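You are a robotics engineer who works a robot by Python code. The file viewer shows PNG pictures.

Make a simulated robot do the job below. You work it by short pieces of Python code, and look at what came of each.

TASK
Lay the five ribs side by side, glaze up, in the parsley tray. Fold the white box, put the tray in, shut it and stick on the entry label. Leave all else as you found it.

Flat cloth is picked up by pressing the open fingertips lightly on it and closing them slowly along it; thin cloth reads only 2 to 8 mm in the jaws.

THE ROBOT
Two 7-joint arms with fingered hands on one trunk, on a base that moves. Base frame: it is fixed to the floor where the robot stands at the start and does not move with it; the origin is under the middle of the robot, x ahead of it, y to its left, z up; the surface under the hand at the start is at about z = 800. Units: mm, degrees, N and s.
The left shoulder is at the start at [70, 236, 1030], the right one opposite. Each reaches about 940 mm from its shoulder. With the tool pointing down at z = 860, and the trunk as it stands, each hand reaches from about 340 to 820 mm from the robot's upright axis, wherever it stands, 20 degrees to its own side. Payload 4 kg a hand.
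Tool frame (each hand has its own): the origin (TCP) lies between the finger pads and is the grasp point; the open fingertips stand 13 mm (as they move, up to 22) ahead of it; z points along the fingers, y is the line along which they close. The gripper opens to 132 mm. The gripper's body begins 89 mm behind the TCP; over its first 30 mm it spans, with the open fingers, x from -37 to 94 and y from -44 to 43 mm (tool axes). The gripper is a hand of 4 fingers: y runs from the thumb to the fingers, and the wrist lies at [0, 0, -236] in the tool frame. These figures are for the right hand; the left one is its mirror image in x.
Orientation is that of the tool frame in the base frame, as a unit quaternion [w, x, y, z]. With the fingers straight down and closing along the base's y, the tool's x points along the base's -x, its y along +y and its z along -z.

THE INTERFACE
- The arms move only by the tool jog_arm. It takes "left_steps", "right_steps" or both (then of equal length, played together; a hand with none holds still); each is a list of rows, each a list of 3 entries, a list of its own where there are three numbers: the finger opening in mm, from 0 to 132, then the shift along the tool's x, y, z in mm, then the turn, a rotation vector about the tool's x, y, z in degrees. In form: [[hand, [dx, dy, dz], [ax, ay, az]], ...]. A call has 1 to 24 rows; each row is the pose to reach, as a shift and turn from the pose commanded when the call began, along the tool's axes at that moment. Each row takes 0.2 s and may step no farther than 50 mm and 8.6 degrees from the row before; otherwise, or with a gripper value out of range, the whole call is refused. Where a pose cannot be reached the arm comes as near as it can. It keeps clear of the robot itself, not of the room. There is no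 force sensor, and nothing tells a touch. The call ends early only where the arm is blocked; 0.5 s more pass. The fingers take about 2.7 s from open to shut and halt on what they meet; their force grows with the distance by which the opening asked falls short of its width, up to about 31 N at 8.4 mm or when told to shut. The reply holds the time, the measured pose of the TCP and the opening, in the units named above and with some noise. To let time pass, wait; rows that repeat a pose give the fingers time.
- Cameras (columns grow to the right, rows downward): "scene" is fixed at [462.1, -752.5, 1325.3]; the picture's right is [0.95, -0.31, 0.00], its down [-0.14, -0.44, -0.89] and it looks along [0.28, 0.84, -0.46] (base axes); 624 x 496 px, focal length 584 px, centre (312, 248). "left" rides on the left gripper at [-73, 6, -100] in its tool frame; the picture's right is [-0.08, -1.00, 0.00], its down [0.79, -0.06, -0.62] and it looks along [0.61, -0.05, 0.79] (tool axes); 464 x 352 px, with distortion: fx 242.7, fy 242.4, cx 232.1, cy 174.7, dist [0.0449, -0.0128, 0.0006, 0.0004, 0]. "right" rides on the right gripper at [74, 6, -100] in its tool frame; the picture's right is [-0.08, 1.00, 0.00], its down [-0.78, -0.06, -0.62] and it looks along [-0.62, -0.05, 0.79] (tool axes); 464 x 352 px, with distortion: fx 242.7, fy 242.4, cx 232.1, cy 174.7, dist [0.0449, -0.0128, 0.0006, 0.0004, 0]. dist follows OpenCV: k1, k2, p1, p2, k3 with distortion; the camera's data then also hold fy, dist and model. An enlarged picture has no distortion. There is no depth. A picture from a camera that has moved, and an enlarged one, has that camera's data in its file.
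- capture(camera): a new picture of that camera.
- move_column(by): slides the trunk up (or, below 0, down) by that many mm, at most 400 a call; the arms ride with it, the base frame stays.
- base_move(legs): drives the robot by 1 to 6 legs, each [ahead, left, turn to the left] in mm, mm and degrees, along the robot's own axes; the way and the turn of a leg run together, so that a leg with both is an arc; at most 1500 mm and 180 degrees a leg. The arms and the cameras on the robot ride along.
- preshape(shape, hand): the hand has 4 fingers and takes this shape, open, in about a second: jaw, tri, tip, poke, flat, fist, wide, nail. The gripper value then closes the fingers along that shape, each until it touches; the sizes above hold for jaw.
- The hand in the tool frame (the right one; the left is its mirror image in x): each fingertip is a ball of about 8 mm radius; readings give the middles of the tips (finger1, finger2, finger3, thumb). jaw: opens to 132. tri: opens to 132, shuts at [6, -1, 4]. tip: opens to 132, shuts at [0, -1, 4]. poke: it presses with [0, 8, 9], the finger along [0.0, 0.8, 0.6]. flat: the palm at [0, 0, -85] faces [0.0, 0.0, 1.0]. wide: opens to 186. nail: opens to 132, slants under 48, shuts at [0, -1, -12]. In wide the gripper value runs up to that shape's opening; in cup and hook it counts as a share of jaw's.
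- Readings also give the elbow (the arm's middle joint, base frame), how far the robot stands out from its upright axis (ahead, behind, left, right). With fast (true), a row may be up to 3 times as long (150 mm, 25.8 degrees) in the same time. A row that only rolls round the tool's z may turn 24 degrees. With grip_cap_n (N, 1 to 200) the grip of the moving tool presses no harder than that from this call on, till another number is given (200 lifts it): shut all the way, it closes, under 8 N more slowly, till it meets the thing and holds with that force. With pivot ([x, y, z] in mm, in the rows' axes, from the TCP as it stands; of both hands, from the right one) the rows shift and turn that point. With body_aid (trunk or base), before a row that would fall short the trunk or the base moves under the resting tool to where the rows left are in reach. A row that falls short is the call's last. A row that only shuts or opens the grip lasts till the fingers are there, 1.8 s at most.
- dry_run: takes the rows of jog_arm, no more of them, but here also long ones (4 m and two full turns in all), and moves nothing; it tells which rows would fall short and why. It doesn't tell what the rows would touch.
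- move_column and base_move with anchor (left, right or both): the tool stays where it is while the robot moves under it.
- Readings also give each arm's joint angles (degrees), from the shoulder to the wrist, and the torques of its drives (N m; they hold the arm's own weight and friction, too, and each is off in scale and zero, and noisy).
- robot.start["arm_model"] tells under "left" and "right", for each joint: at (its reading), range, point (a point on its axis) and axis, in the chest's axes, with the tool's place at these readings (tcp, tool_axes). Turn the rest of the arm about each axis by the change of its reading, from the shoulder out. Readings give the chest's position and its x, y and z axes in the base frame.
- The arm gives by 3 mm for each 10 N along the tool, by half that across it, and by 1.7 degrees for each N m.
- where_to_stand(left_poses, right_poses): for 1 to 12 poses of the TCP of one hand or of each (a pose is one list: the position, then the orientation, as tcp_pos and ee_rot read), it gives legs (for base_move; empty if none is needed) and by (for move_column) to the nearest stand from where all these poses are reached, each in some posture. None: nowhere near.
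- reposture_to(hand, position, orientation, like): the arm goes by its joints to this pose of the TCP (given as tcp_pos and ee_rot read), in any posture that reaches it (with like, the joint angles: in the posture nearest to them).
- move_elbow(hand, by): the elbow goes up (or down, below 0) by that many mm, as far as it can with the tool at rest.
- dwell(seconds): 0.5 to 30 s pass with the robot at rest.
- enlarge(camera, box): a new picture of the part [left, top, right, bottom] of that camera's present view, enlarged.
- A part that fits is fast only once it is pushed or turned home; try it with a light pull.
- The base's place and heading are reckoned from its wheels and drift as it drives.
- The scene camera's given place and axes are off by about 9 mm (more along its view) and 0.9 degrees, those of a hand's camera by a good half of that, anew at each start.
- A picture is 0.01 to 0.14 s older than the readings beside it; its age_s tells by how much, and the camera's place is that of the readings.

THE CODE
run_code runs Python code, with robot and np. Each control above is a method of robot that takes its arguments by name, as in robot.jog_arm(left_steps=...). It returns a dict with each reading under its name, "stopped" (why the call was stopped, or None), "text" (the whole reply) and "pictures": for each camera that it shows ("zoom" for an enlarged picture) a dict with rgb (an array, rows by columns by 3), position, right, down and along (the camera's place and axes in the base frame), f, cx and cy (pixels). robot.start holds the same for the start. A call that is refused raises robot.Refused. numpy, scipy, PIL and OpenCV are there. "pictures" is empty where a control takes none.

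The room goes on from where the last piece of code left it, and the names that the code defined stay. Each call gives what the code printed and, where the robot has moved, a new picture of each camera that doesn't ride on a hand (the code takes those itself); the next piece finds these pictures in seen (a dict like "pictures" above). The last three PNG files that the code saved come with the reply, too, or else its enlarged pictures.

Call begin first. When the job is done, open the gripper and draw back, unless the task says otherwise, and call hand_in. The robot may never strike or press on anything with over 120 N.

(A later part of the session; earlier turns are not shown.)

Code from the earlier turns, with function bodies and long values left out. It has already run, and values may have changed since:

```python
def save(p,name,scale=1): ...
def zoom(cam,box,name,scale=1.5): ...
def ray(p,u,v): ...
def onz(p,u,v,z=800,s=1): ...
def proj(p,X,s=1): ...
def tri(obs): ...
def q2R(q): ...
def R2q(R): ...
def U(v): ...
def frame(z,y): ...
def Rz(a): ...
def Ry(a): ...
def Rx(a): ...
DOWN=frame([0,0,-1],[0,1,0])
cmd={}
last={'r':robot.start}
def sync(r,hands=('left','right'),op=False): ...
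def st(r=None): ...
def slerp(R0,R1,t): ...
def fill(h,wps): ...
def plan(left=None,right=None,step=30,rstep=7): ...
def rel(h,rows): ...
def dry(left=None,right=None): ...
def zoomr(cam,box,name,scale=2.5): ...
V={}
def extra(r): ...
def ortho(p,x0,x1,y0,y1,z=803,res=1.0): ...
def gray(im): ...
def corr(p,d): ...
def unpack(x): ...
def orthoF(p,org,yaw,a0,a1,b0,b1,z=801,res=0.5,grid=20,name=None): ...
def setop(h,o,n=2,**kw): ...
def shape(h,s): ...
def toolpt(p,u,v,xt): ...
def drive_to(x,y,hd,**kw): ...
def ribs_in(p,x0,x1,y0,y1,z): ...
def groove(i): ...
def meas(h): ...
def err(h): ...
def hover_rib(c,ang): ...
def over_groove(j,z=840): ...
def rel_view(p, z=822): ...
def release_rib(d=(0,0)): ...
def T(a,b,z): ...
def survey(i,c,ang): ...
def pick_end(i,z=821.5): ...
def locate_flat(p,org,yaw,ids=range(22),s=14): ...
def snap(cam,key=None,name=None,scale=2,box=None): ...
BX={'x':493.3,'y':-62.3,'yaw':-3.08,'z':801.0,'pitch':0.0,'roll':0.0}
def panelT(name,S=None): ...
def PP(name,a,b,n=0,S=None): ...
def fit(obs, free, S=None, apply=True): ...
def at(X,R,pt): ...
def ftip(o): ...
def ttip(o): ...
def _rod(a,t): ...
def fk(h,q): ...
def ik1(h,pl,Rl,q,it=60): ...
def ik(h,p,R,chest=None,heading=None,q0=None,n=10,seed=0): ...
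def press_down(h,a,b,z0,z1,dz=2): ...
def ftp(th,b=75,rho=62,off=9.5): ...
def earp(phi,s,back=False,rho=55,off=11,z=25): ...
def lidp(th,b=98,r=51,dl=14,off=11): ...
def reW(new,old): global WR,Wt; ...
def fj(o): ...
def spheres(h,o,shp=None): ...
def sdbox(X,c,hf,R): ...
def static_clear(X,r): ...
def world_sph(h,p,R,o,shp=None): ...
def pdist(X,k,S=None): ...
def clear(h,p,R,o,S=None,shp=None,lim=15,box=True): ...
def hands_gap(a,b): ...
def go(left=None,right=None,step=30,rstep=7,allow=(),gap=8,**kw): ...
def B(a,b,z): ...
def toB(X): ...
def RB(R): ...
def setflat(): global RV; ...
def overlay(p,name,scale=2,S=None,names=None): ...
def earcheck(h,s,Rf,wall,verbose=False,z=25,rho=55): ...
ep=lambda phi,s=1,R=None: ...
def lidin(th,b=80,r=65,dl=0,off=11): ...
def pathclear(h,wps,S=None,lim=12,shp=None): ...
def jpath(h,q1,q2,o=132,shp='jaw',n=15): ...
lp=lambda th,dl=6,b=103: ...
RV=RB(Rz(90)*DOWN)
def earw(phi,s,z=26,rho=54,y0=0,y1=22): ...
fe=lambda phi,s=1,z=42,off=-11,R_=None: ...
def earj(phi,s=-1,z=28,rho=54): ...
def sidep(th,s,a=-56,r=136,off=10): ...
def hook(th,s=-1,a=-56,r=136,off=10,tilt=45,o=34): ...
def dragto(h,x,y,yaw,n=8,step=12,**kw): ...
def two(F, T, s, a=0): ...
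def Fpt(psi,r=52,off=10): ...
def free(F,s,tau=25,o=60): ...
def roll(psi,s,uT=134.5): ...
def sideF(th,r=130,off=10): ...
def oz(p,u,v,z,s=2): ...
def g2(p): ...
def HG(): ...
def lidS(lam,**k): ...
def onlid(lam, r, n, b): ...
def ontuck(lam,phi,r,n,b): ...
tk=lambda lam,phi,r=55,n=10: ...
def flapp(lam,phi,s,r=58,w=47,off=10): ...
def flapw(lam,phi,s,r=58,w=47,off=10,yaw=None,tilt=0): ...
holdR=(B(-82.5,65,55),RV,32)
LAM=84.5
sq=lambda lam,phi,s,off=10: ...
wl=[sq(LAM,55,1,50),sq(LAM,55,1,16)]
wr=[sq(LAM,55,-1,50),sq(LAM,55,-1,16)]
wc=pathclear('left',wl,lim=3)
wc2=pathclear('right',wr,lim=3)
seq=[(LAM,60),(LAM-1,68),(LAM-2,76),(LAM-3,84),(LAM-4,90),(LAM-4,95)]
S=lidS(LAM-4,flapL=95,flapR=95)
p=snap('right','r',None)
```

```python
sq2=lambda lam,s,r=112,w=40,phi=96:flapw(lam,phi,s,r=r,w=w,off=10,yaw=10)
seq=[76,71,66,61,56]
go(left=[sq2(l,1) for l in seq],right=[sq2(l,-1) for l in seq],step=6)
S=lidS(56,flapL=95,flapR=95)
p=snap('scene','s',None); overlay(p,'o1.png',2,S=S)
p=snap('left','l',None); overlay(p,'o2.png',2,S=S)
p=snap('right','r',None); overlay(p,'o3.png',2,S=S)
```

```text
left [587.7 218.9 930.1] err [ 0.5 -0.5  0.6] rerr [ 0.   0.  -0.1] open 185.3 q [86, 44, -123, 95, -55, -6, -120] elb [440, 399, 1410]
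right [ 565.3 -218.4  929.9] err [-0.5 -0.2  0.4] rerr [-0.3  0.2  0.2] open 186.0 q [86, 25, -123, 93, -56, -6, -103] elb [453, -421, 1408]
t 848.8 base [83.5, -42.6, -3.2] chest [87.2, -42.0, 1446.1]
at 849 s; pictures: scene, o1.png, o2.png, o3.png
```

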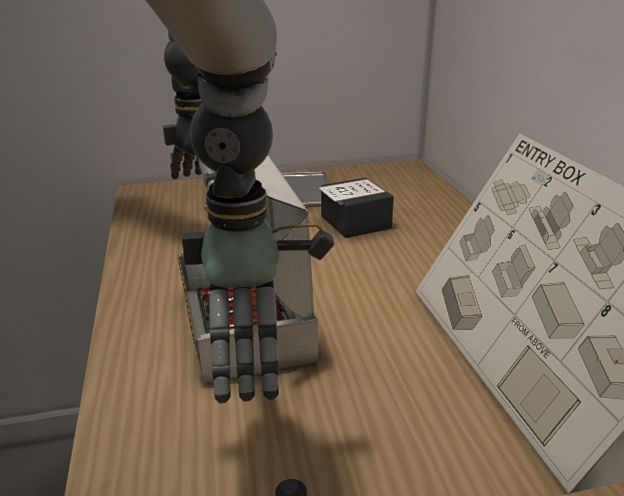

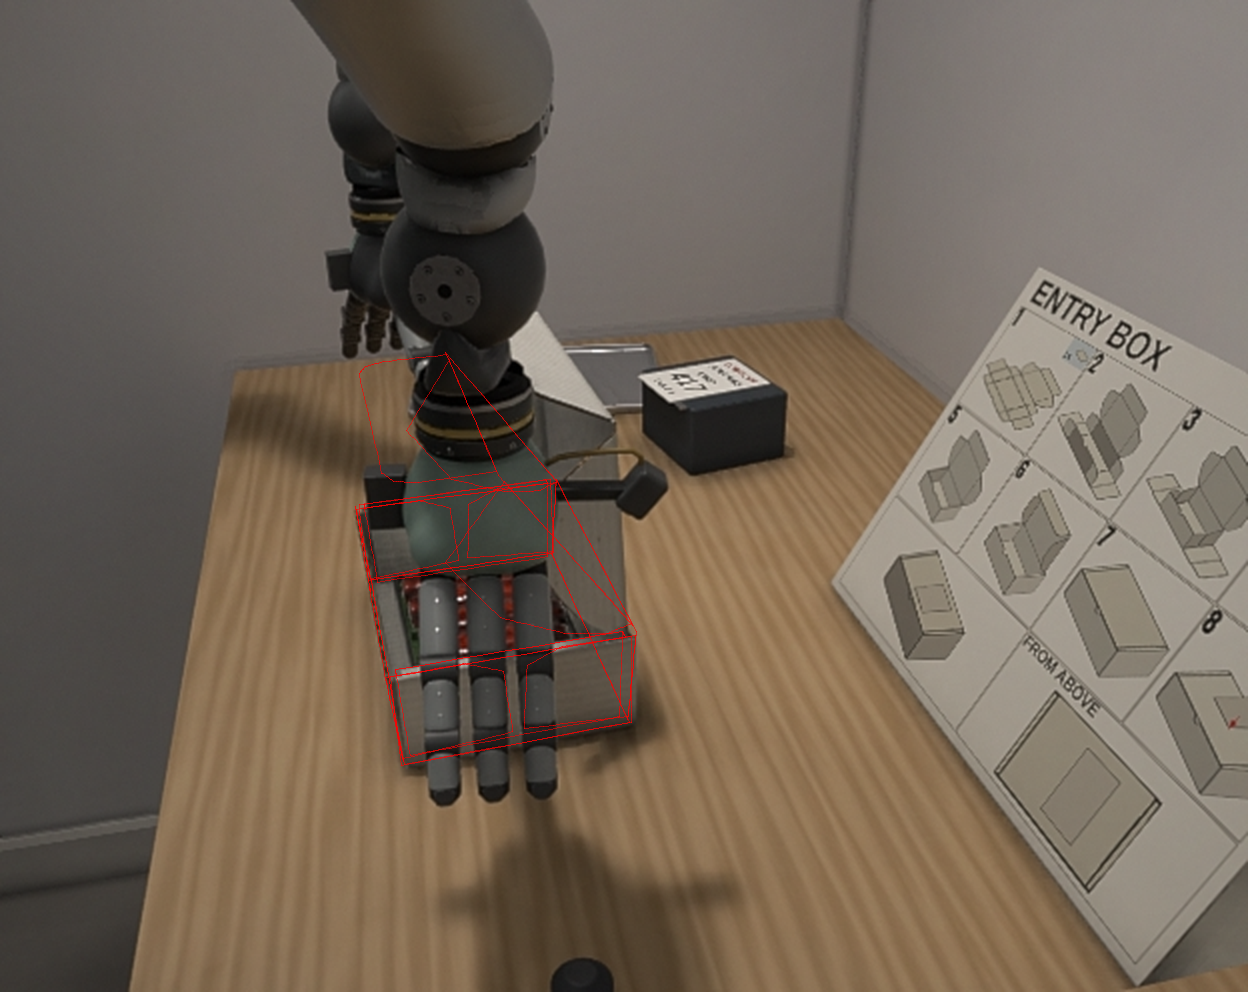

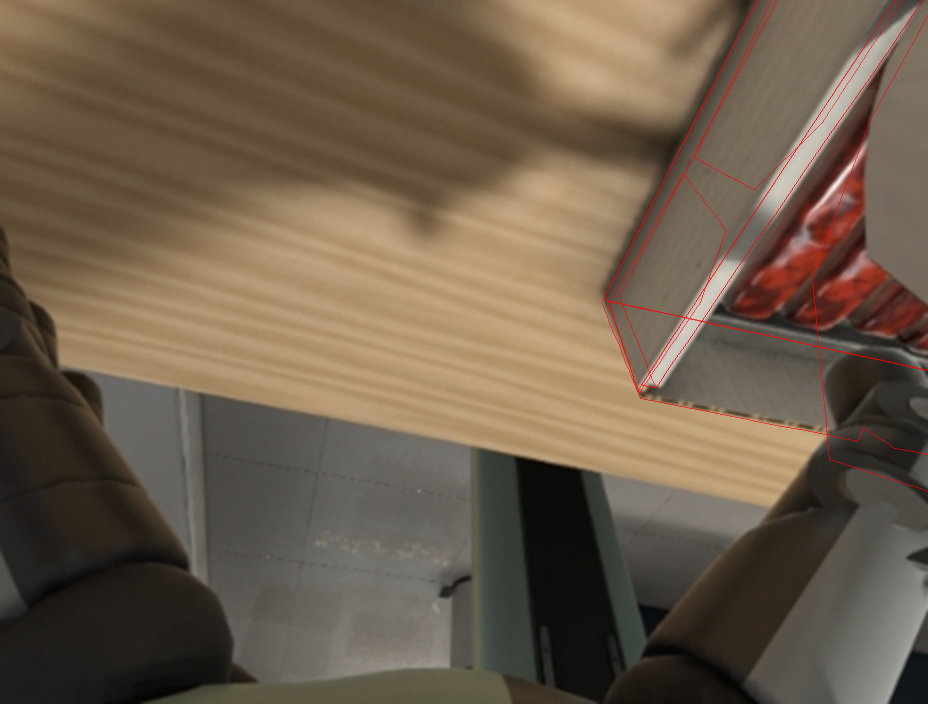

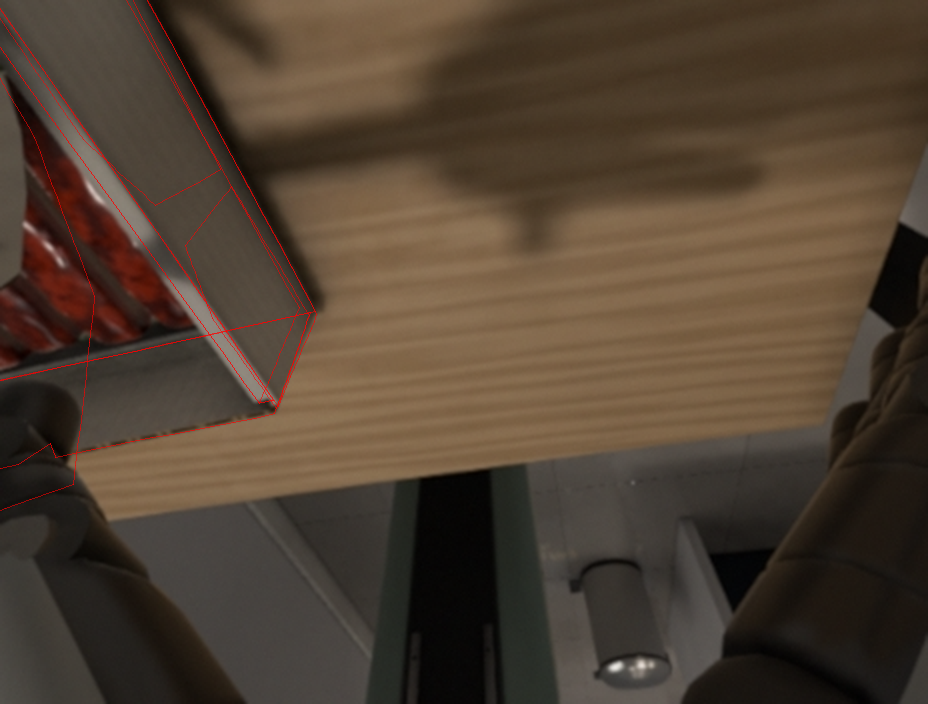

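```python
BX.update(lidS(84.5,flapL=60,flapR=60))
OC=42
def corner(lam,s,out=0,back=0,up=0,r=117,w=38,phi=95,yaw=35,o=OC):
    R0=Rz(yaw)*DOWN if s>0 else Rz(180-yaw)*DOWN
    R_=RB(Ry(-(90-lam))*R0)
    f=ftip(o).copy(); 
    # inner finger: the one nearest the box middle
    c=[f+np.array([x,0,0]) for x in (23,-23)]; f=min(c,key=lambda v:s*R0.apply(v)[1])
    X=onlid(lam,r+up,-w+back,s*(113+w/np.tan(np.radians(phi))+10+out))
    return (at(X,R_,f),R_,o)
for s,h in ((1,'left'),(-1,'right')):
  for lam in (84,60,40,27):
    q=corner(lam,s); S=lidS(lam,flapL=95,flapR=95)
    th=q[0]+q[1].apply(ttip(OC))
    print(h,lam,np.round(toB(th)),clear(h,*q,S=S,shp='jaw',lim=15),[x for x in ik(h,q[0],q[1],q0=last['r'][h+'_joint angles'],n=1)])
print(hands_gap(corner(50,1),corner(50,-1)))
```

```text
left 84 [ 88.  85. 193.] {'lid': (4, 'tT'), 'tuck': (11, 'f0'), 'flapL': (-1, 'fT')} [([89, 28, -116, 84, -61, -3, -88], 23, [494, 309, 1431])]
left 60 [ 39.  85. 183.] {'lid': (4, 'tT'), 'tuck': (11, 'f0'), 'flapL': (-1, 'fT')} [([69, 44, -99, 110, -53, -48, -92], 31, [430, 394, 1345])]
left 40 [  5.  85. 161.] {'lid': (4, 'tT'), 'tuck': (11, 'f0'), 'flapL': (-1, 'fT')} [([62, 44, -129, 114, 38, -66, -153], 18, [407, 399, 1305])]
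left 27 [-13.  85. 141.] {'lid': (4, 'tT'), 'tuck': (11, 'f0'), 'fearL': (10, 'f2'), 'sideL': (8, 'f2'), 'spineL': (7, 'f2'), 'innerL': (11, 'fT'), 'flapL': (-1, 'fT')} []
right 84 [ 88. -85. 193.] {'lid': (4, 'tT'), 'tuck': (11, 'f0'), 'flapR': (-1, 'fT')} [([89, 8, -117, 74, -62, 1, -77], 22, [487, -320, 1427])]
right 60 [ 39. -85. 183.] {'lid': (4, 'tT'), 'tuck': (11, 'f0'), 'flapR': (-1, 'fT')} [([79, 17, -111, 100, -62, -44, -66], 22, [469, -371, 1369])]
right 40 [  5. -85. 161.] {'lid': (4, 'tT'), 'tuck': (11, 'f0'), 'flapR': (-1, 'fT')} [([66, 21, -119, 106, -25, -79, -94], 28, [435, -396, 1298])]
right 27 [-13. -85. 141.] {'lid': (4, 'tT'), 'tuck': (11, 'f0'), 'fearR': (10, 'f2'), 'sideR': (8, 'f2'), 'spineR': (7, 'f2'), 'innerR': (11, 'fT'), 'flapR': (-1, 'fT')} [([67, 5, -135, 97, -45, -90, -56], 12, [453, -305, 1293])]
(107, 'wrist', 'wrist')
at 849 s; pictures: none, as the robot has not moved
```

```python
from scipy.optimize import brentq
def corner(lam,s,out=0,gapn=0,up=0,r=118,w=38,phi=95,yaw=35,o=None):
    R0=Rz(yaw)*DOWN if s>0 else Rz(180-yaw)*DOWN
    R_=RB(Ry(-0.62*(90-lam))*R0)
    sx=min((23,-23),key=lambda x:s*R0.apply([x,0,0])[1])
    X=onlid(lam,r+up,-w,s*(113+w/np.tan(np.radians(phi))+10+out))
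    nrm=onlid(lam,0,1,0)-onlid(lam,0,0,0); P0=onlid(lam,0,0,0)
    def g(o): 
        p_=at(X,R_,ftip(o)+np.array([sx,0,0])); return (p_+R_.apply(ttip(o))-P0)@nrm-(10+gapn)
    if o is None: o=brentq(g,5,130)
    return (at(X,R_,ftip(o)+np.array([sx,0,0])),R_,o)
for s,h in ((1,'left'),(-1,'right')):
  for lam in (84,70,60,50,40,27):
    q=corner(lam,s); S=lidS(lam,flapL=95,flapR=95)
    th=q[0]+q[1].apply(ttip(q[2]))
    print(h,lam,round(q[2],1),np.round(toB(th)),clear(h,*q,S=S,shp='jaw',lim=15),[x[:2] for x in ik(h,q[0],q[1],q0=last['r'][h+'_joint angles'],n=1)])
```

```text
left 84 33.9 [ 83.  91. 191.] {'lid': (-1, 'tT'), 'tuck': (11, 't1'), 'flapL': (-1, 'fT')} [([90, 27, -117, 82, -61, 0, -88], 23)]
left 70 34.4 [ 56.  91. 183.] {'lid': (-1, 'tT'), 'tuck': (13, 'f0'), 'flapL': (-1, 'fT')} [([86, 35, -113, 96, -59, -17, -85], 25)]
left 60 35.3 [ 40.  90. 174.] {'lid': (-1, 'tT'), 'tuck': (14, 'f0'), 'flapL': (-1, 'fT')} [([80, 39, -109, 103, -58, -30, -85], 26)]
left 50 36.5 [ 25.  89. 162.] {'lid': (-1, 'tT'), 'tuck': (14, 'f0'), 'flapL': (-1, 'fT')} [([70, 43, -102, 108, -54, -43, -90], 30)]
left 40 38.2 [ 14.  88. 148.] {'lid': (-1, 'tT'), 'tuck': (14, 'f0'), 'flapL': (-1, 'fT')} [([57, 47, -93, 111, -44, -55, -104], 33)]
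left 27 41.2 [  3.  85. 127.] {'lid': (-1, 'tT'), 'tuck': (14, 'f0'), 'fearL': (13, 'fT'), 'sideL': (12, 'fT'), 'spineL': (9, 'fT'), 'innerL': (11, 'fT'), 'flapL': (-1, 'fT')} [([53, 48, -104, 111, -6, -62, -129], 33)]
right 84 33.9 [ 83. -91. 191.] {'lid': (-1, 'tT'), 'tuck': (11, 't1'), 'flapR': (-1, 'fT')} [([89, 7, -118, 72, -62, 4, -78], 22)]
right 70 34.4 [ 56. -91. 183.] {'lid': (-1, 'tT'), 'tuck': (13, 'f0'), 'flapR': (-1, 'fT')} [([87, 12, -115, 87, -61, -13, -71], 23)]
right 60 35.3 [ 40. -90. 174.] {'lid': (-1, 'tT'), 'tuck': (14, 'f0'), 'flapR': (-1, 'fT')} [([84, 15, -114, 93, -61, -26, -68], 23)]
right 50 36.5 [ 25. -89. 162.] {'lid': (-1, 'tT'), 'tuck': (14, 'f0'), 'flapR': (-1, 'fT')} [([78, 16, -111, 98, -62, -39, -67], 22)]
right 40 38.2 [ 14. -88. 148.] {'lid': (-1, 'tT'), 'tuck': (14, 'f0'), 'flapR': (-1, 'fT')} [([66, 20, -102, 99, -62, -55, -75], 22)]
right 27 41.2 [  3. -85. 127.] {'lid': (-1, 'tT'), 'tuck': (14, 'f0'), 'fearR': (13, 'fT'), 'sideR': (12, 'fT'), 'spineR': (9, 'fT'), 'innerR': (11, 'fT'), 'flapR': (-1, 'fT')} [([53, 26, -99, 102, -32, -71, -106], 42)]
at 849 s; pictures: none, as the robot has not moved
```

```python
cl=lambda lam,s,**k:corner(lam,s,o=38,**k)
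oL=RB(Rx(0)).apply([0,1,0])
go(left=[(cmd['left'][0]+oL*70+[-10,0,20],None,186)],right=[(cmd['right'][0]-oL*70+[-10,0,20],None,186)],quiet=True)
shape('left','jaw'); shape('right','jaw')
wl=[cl(84.5,1,out=120,up=15),cl(84.5,1,out=42)]; wr=[cl(84.5,-1,out=120,up=15),cl(84.5,-1,out=42)]
wc=pathclear('left',wl,lim=3); wc2=pathclear('right',wr,lim=3); assert not wc and not wc2
go(left=wl[:1],right=wr[:1],step=12,quiet=True); 
go(left=[wl[0]]*3,right=[wr[0]]*3,quiet=True)
go(left=wl[1:],right=wr[1:],step=16)
p=snap('scene','s',None); overlay(p,'o1.png',2)
p=snap('left','l',None); overlay(p,'o2.png',2)
p=snap('right','r',None); overlay(p,'o3.png',2)
```

```text
path 16 {}
path 16 {}
left [684.5 147.7 996.2] err [ 1.9 -1.1  0.5] rerr [-0.3  0.2 -0. ] open 39.0 q [86, 33, -109, 81, -66, -3, -96] elb [479, 337, 1419]
right [ 668.5 -158.1  995.1] err [ 0.9 -0.9 -0.6] rerr [-0.3  0.   0.1] open 37.9 q [86, 14, -111, 74, -66, -1, -84] elb [479, -357, 1420]
t 857.0 base [83.5, -42.6, -3.2] chest [88.0, -41.4, 1449.7]
at 857 s; pictures: scene, o1.png, o2.png, o3.png
```

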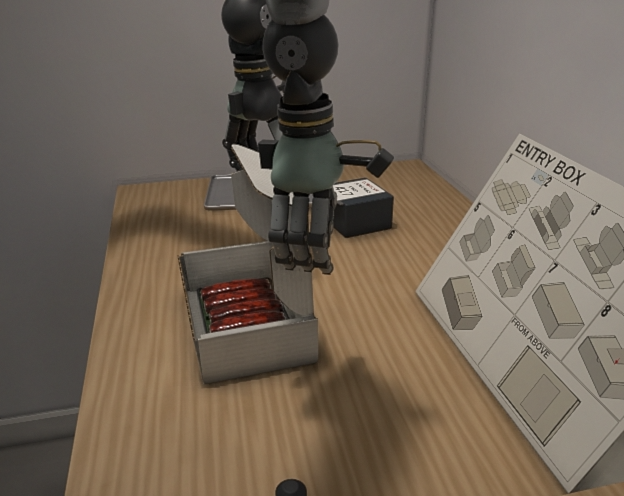

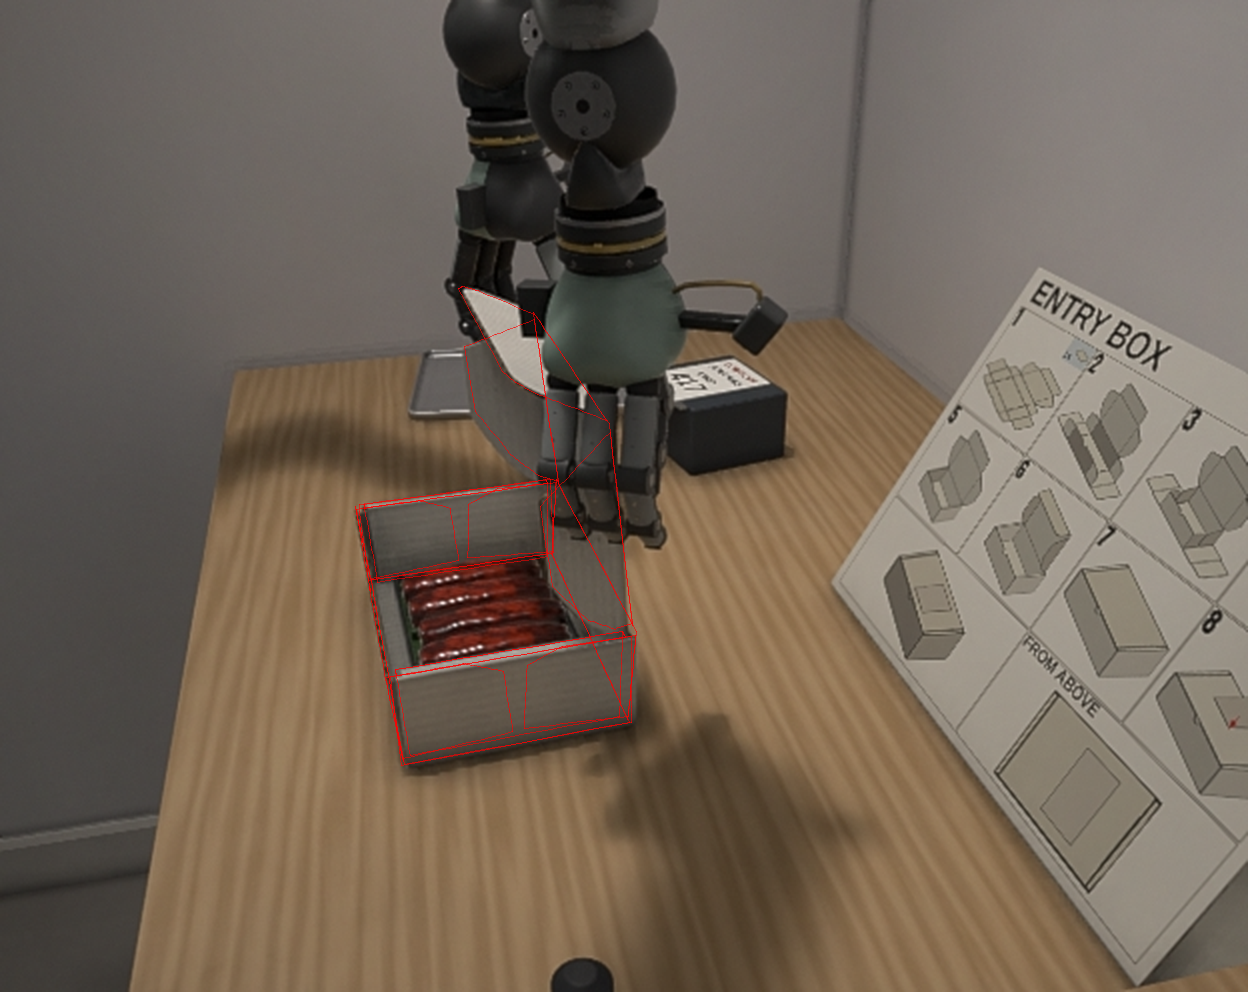

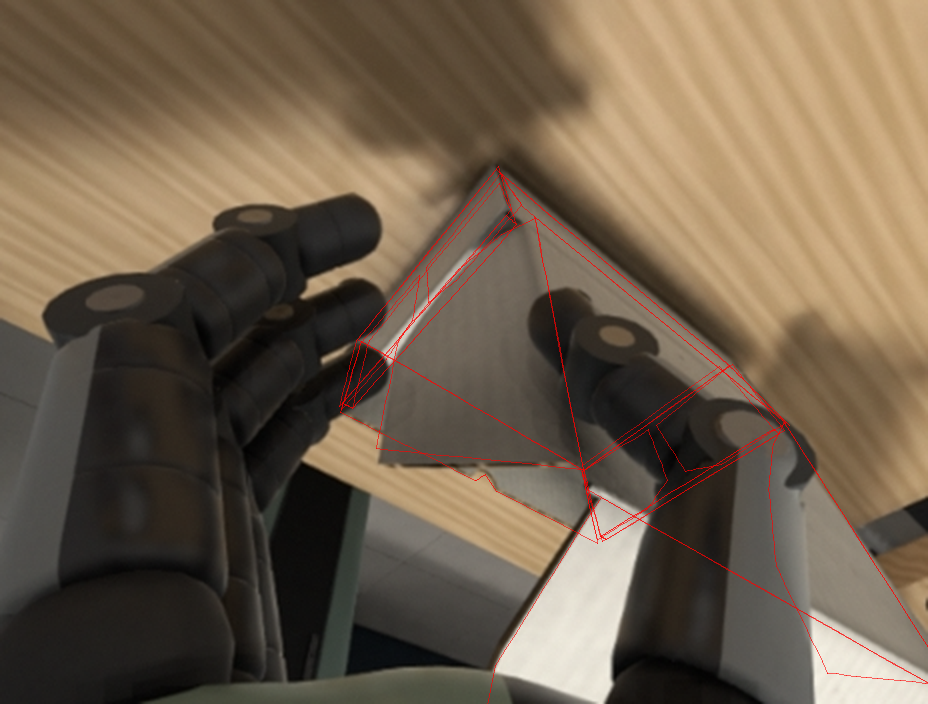

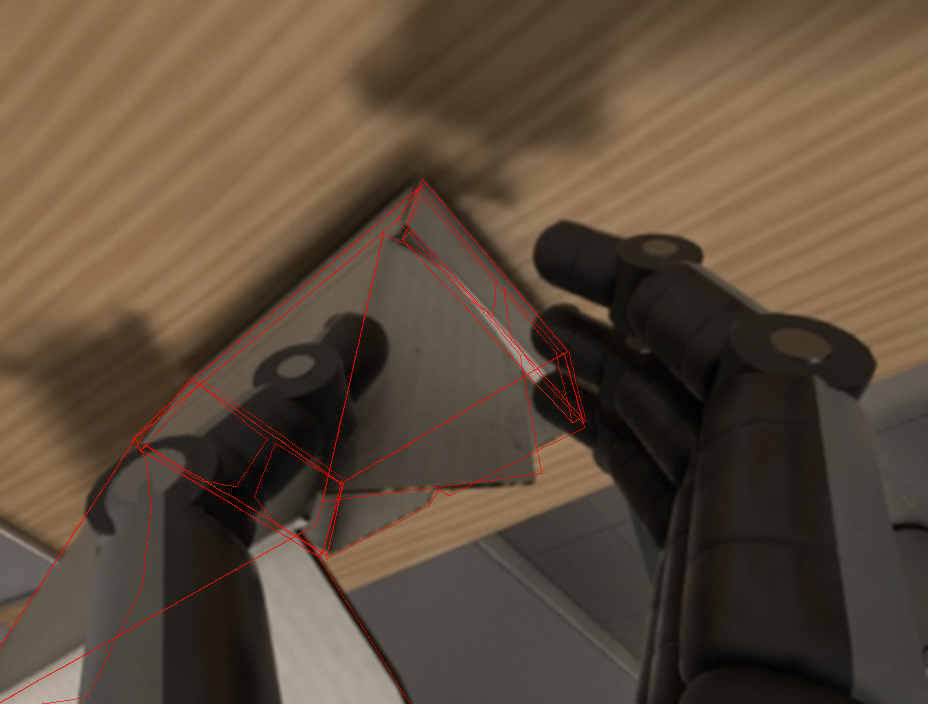

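```python
seq=[(84.5,30),(84,20),(83,10),(82,4),(81,-1)]
go(left=[cl(l,1,out=o) for l,o in seq],right=[cl(l,-1,out=o) for l,o in seq],step=6)
print(last['r']['left_fingertips'],last['r']['right_fingertips'])
S=lidS(82,flapL=95,flapR=95)
p=snap('scene','s',None); overlay(p,'o1.png',2,S=S)
p=snap('left','l',None); overlay(p,'o2.png',2,S=S)
p=snap('right','r',None); overlay(p,'o3.png',2,S=S)
```

```text
left [674.2 106.4 994.7] err [0.8 0.2 0.9] rerr [ 0.1  0.  -0.2] open 39.0 q [86, 30, -111, 85, -64, -6, -90] elb [483, 317, 1419]
right [ 662.8 -115.9  993.7] err [ 0.2 -2.  -0.1] rerr [-0.2  0.   0.1] open 40.1 q [86, 10, -112, 75, -65, -3, -79] elb [481, -330, 1417]
t 859.3 base [83.5, -42.6, -3.2] chest [87.1, -42.1, 1449.3]
[[-23.4, 27.0, 4.8], [-0.6, 27.3, 5.7], [22.8, 28.1, 5.9], [-0.1, -28.4, 2.6]] [[23.0, 26.9, 6.0], [0.7, 27.0, 4.4], [-23.1, 27.9, 6.2], [-0.2, -29.6, 2.8]]
at 859 s; pictures: scene, o1.png, o2.png, o3.png
```

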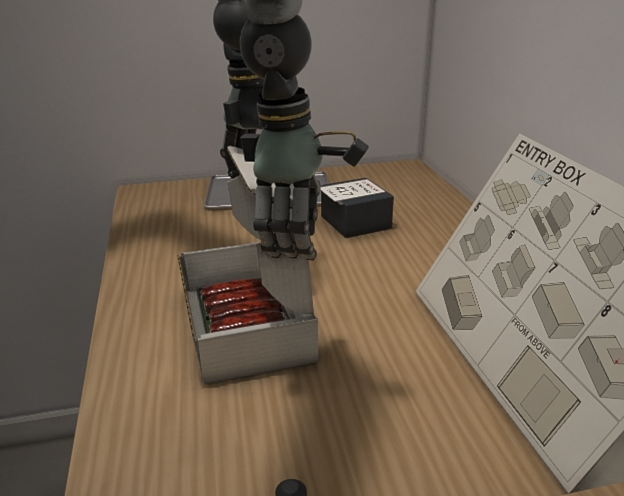

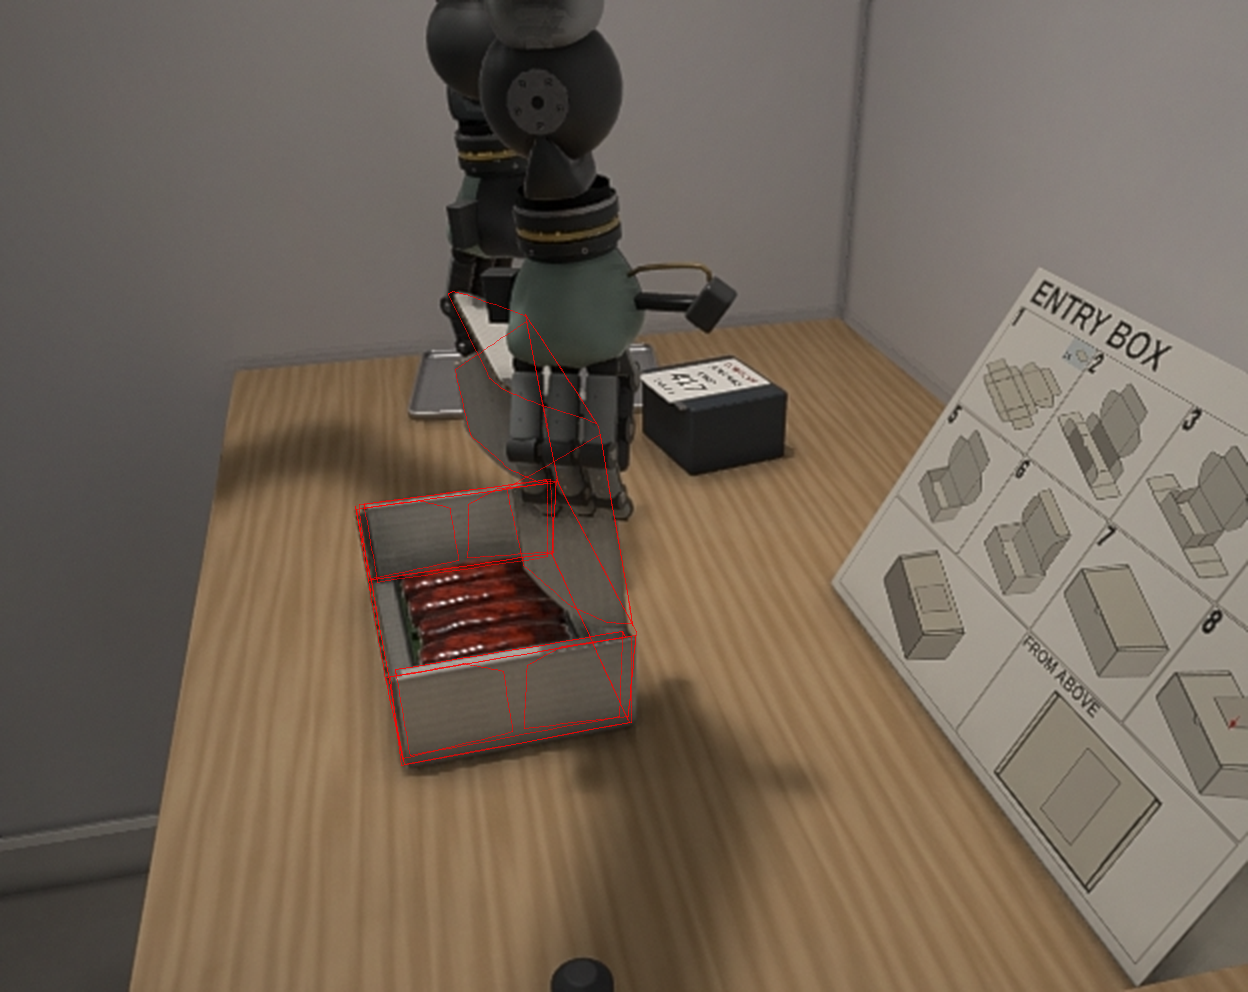

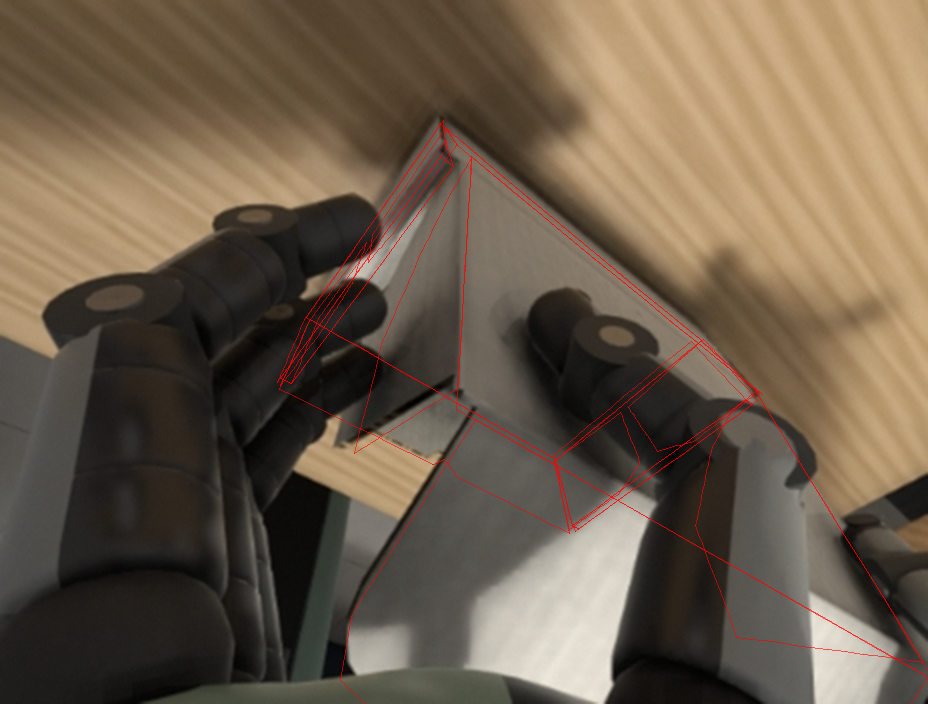

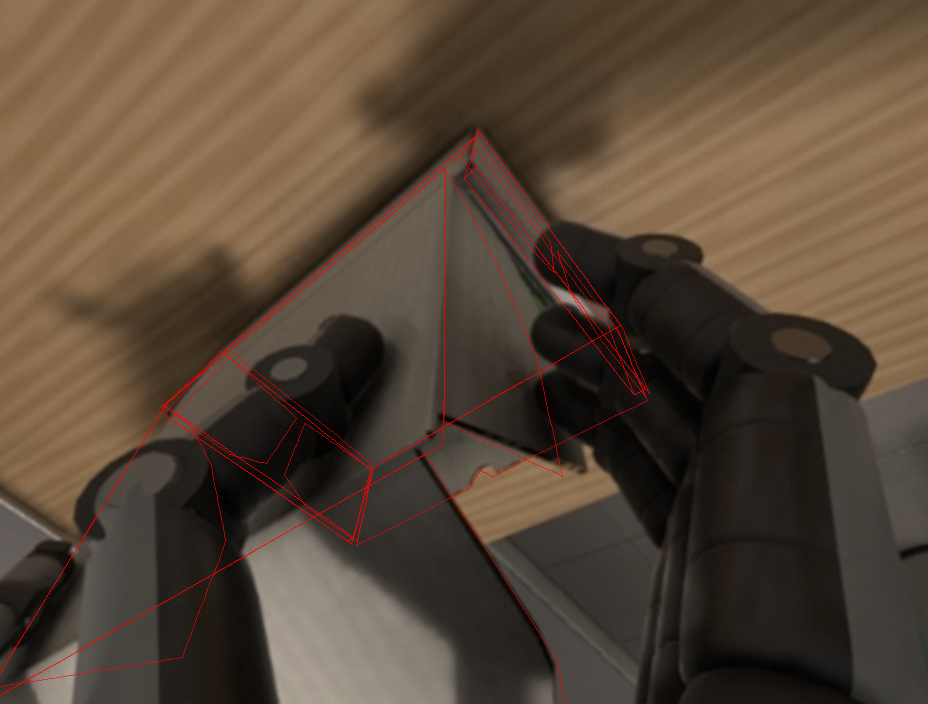

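```python
BX.update(lidS(82,flapL=90,flapR=90))
fit([(V['l'],2,'flapL',278,177,338,446),(V['r'],2,'flapR',278,-177,585,470),(V['l'],2,'lid',307,113,463,397),(V['r'],2,'lid',307,-113,436,436)],['lid','flapL','flapR'])
go(left=[cl(80,1,out=-3.5)],right=[cl(80,-1,out=-4.5)],step=6)
S=lidS(80,flapL=94,flapR=94)
p=snap('left','l',None); overlay(p,'o2.png',2,S=S)
p=snap('right','r',None); overlay(p,'o3.png',2,S=S)
```

```text
{'lid': 12.0, 'flapL': 89.1, 'flapR': 87.6} res [ 0.3 -0.6 -1.1 -2.1  1.   2.5 -0.8  0.4]
left [671.6 103.  994.5] err [ 0.3 -0.8  1.3] rerr [-0.2  0.1 -0.1] open 39.0 q [86, 30, -110, 86, -64, -7, -89] elb [484, 322, 1417]
right [ 660.5 -110.2  993.2] err [-0.3  0.1  0. ] rerr [-0.4  0.1  0. ] open 33.9 q [86, 9, -112, 75, -65, -4, -78] elb [481, -330, 1415]
t 860.2 base [83.5, -42.7, -3.2] chest [87.4, -42.2, 1449.3]
at 860 s; pictures: scene, o2.png, o3.png
```

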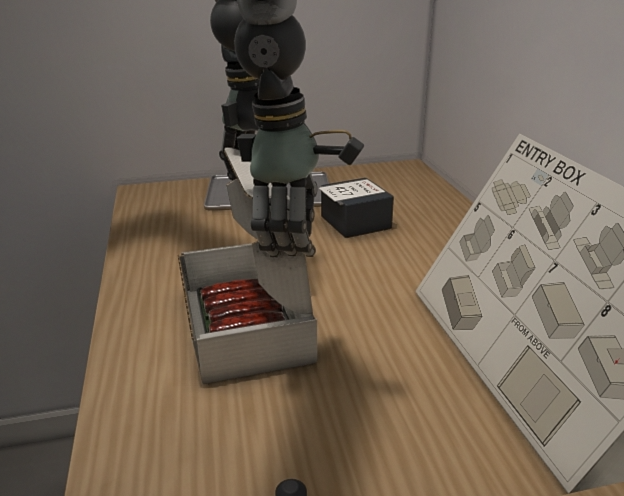

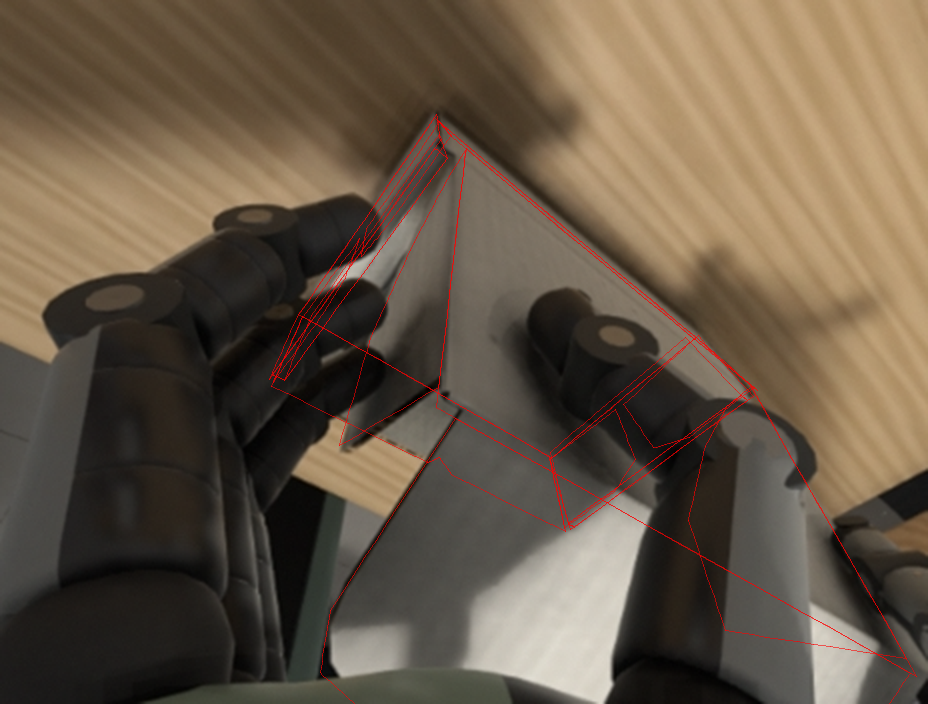

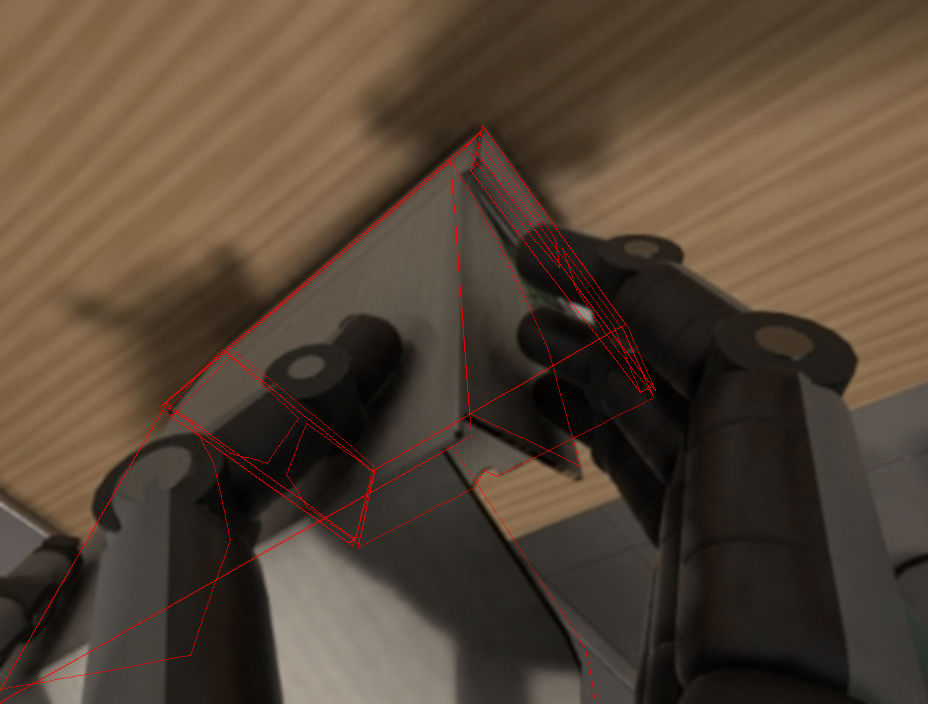

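```python
st()
import inspect
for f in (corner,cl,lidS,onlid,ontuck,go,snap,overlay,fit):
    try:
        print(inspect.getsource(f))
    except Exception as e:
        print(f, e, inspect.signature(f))
print(PP); print(BX)
snap('left','l','l.png',2); snap('right','r','r.png',2); snap('scene','s','s.png',2)
```

```text
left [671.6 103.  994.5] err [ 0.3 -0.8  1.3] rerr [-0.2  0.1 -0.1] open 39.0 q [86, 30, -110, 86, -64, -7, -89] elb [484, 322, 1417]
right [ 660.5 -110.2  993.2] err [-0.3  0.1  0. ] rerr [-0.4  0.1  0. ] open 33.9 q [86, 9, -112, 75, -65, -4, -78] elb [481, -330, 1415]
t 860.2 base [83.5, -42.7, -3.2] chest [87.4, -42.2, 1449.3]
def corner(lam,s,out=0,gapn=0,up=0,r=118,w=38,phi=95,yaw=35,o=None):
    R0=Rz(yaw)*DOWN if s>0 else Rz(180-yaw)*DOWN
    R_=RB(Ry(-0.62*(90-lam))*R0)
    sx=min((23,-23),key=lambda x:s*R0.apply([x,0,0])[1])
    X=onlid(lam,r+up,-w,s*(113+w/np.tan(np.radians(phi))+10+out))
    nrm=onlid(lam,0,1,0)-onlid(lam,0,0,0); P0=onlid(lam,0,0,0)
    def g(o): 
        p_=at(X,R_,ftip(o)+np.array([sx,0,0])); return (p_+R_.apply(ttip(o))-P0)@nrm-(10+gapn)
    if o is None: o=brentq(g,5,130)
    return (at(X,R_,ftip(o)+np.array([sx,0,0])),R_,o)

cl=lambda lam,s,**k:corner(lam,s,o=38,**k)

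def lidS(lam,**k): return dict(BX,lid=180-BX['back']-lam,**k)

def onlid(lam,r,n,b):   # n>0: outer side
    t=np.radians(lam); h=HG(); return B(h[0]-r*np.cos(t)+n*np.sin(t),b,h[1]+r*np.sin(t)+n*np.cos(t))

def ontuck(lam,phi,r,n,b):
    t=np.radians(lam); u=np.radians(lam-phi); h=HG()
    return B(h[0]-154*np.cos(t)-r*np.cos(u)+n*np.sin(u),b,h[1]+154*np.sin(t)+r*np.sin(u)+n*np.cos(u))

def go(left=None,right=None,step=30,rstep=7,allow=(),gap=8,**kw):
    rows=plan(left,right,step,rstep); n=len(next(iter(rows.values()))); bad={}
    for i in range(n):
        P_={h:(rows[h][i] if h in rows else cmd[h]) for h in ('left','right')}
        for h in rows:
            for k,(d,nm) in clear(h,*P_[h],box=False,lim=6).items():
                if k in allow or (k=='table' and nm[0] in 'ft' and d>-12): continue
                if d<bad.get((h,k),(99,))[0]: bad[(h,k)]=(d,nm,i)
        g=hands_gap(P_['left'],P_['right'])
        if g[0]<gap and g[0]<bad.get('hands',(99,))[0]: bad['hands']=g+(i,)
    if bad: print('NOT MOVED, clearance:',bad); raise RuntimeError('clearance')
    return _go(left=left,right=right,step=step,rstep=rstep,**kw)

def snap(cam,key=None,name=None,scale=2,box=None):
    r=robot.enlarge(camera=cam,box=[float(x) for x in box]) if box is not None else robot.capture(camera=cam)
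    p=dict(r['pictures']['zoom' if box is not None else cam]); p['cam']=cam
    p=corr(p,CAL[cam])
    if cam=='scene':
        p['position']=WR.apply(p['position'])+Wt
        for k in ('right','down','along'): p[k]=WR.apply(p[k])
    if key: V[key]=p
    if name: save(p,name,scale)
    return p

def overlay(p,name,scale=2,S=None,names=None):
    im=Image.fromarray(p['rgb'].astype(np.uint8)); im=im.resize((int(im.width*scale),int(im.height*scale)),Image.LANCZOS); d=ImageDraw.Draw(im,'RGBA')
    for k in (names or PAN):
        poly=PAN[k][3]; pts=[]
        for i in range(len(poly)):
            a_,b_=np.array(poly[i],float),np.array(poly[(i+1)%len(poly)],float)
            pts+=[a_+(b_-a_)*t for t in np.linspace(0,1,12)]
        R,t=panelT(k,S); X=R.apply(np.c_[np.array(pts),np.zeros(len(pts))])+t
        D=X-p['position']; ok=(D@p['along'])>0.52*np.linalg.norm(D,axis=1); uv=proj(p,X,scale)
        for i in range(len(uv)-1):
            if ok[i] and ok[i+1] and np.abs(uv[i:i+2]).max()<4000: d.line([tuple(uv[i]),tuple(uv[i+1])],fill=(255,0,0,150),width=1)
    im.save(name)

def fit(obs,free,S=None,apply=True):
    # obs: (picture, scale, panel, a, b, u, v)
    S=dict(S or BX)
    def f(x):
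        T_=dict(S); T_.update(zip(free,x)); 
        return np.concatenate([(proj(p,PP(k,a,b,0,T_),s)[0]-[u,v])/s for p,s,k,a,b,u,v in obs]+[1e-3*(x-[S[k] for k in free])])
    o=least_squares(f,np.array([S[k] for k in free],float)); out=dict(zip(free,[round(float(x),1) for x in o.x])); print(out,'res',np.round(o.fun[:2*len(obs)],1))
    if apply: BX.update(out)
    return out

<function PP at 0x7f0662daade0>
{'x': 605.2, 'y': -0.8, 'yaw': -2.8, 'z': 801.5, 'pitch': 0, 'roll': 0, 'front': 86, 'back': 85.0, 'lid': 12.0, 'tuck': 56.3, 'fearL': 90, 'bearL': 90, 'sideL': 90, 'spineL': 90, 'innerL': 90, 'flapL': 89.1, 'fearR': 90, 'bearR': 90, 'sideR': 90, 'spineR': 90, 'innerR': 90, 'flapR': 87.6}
at 860 s; pictures: l.png, r.png, s.png
```

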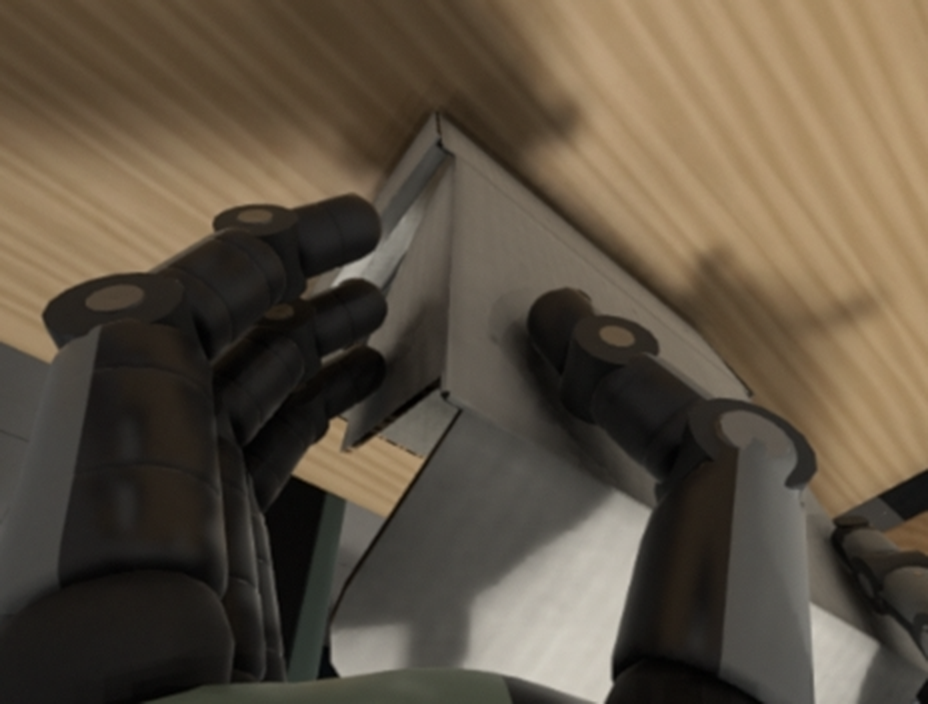

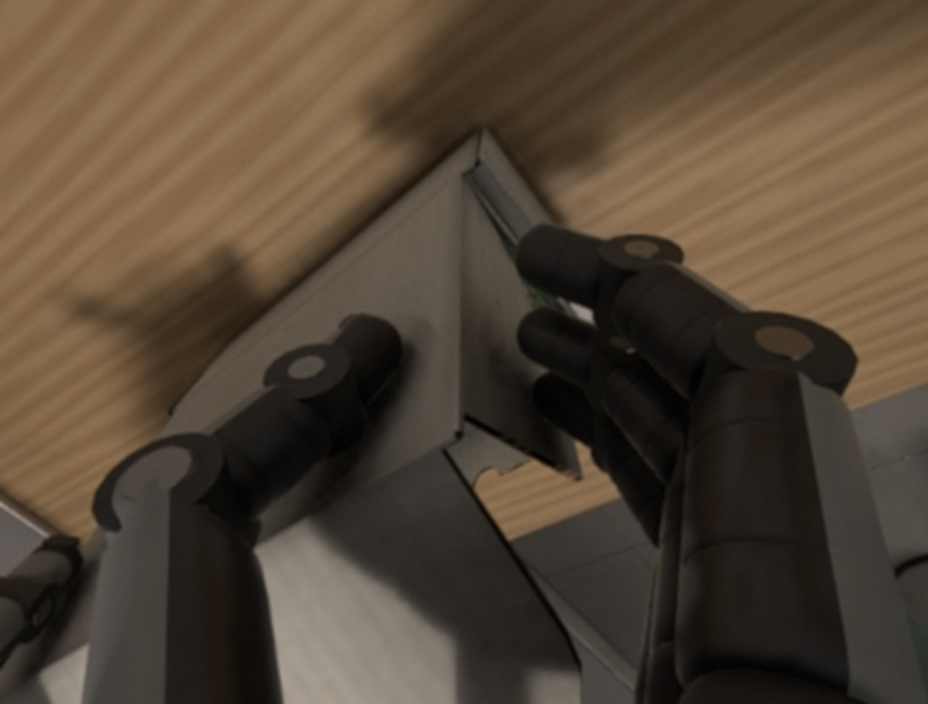

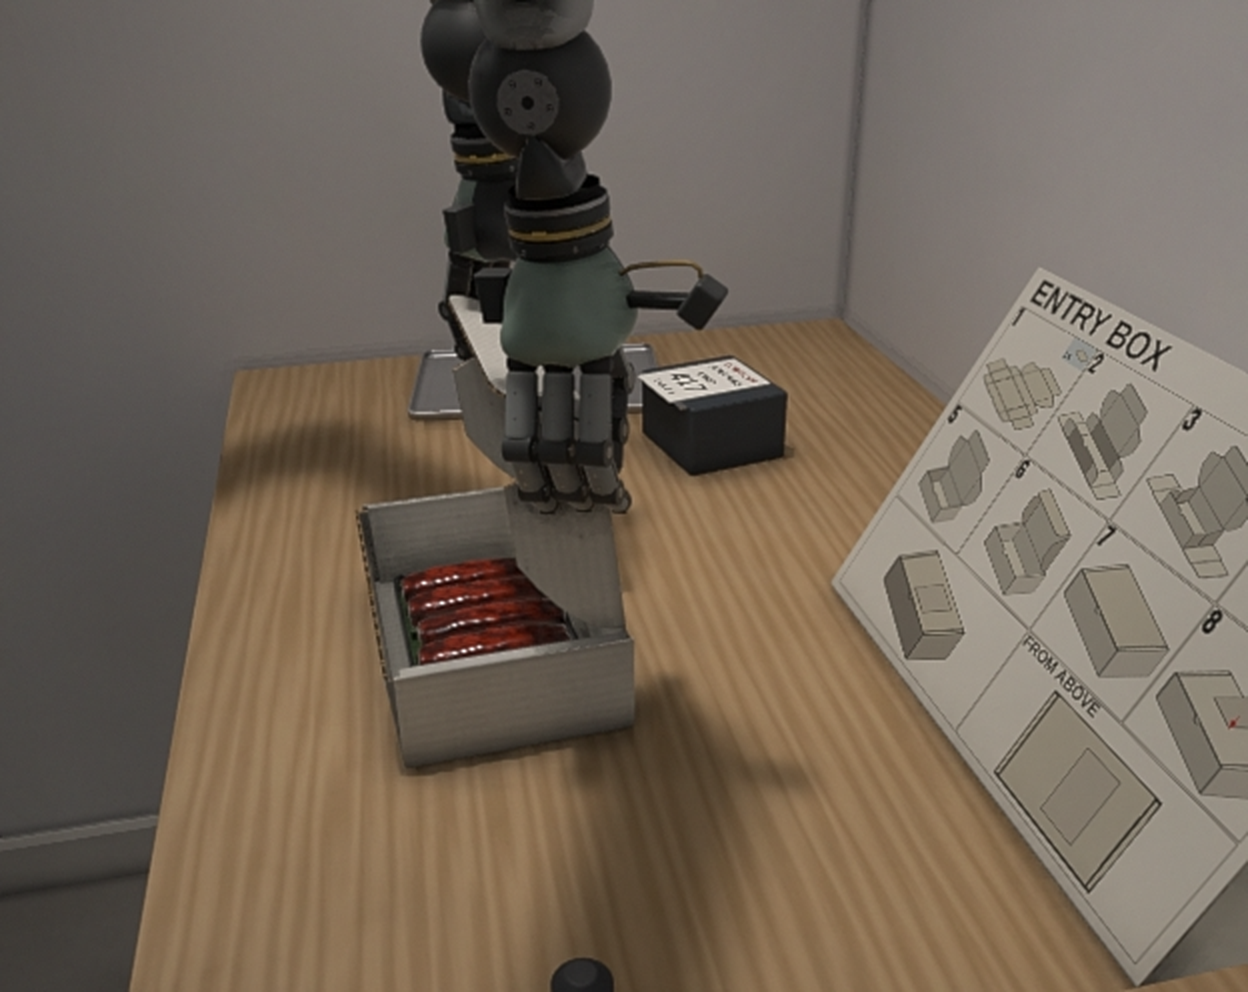

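```python
seq=[75,70,65]
r=go(left=[cl(l,1,out=-3.5) for l in seq],right=[cl(l,-1,out=-4.5) for l in seq],step=6,quiet=True)
st()
snap('left','l','l.png',2); snap('right','r','r.png',2); snap('scene','s','s.png',2,box=[150,200,370,400])
```

```text
left [643.9 104.9 980.4] err [ 0.8 -0.2  0.7] rerr [-0.2  0.2 -0.1] open 38.6 q [84, 36, -112, 100, -58, -23, -84] elb [473, 350, 1407]
right [ 633.  -109.1  980.4] err [ 0.4 -0.2  0.7] rerr [-0.3  0.  -0.1] open 35.7 q [85, 13, -113, 90, -62, -20, -69] elb [475, -350, 1408]
t 861.9 base [83.5, -42.6, -3.2] chest [86.9, -41.9, 1449.3]
at 862 s; pictures: scene, l.png, r.png, s.png
```

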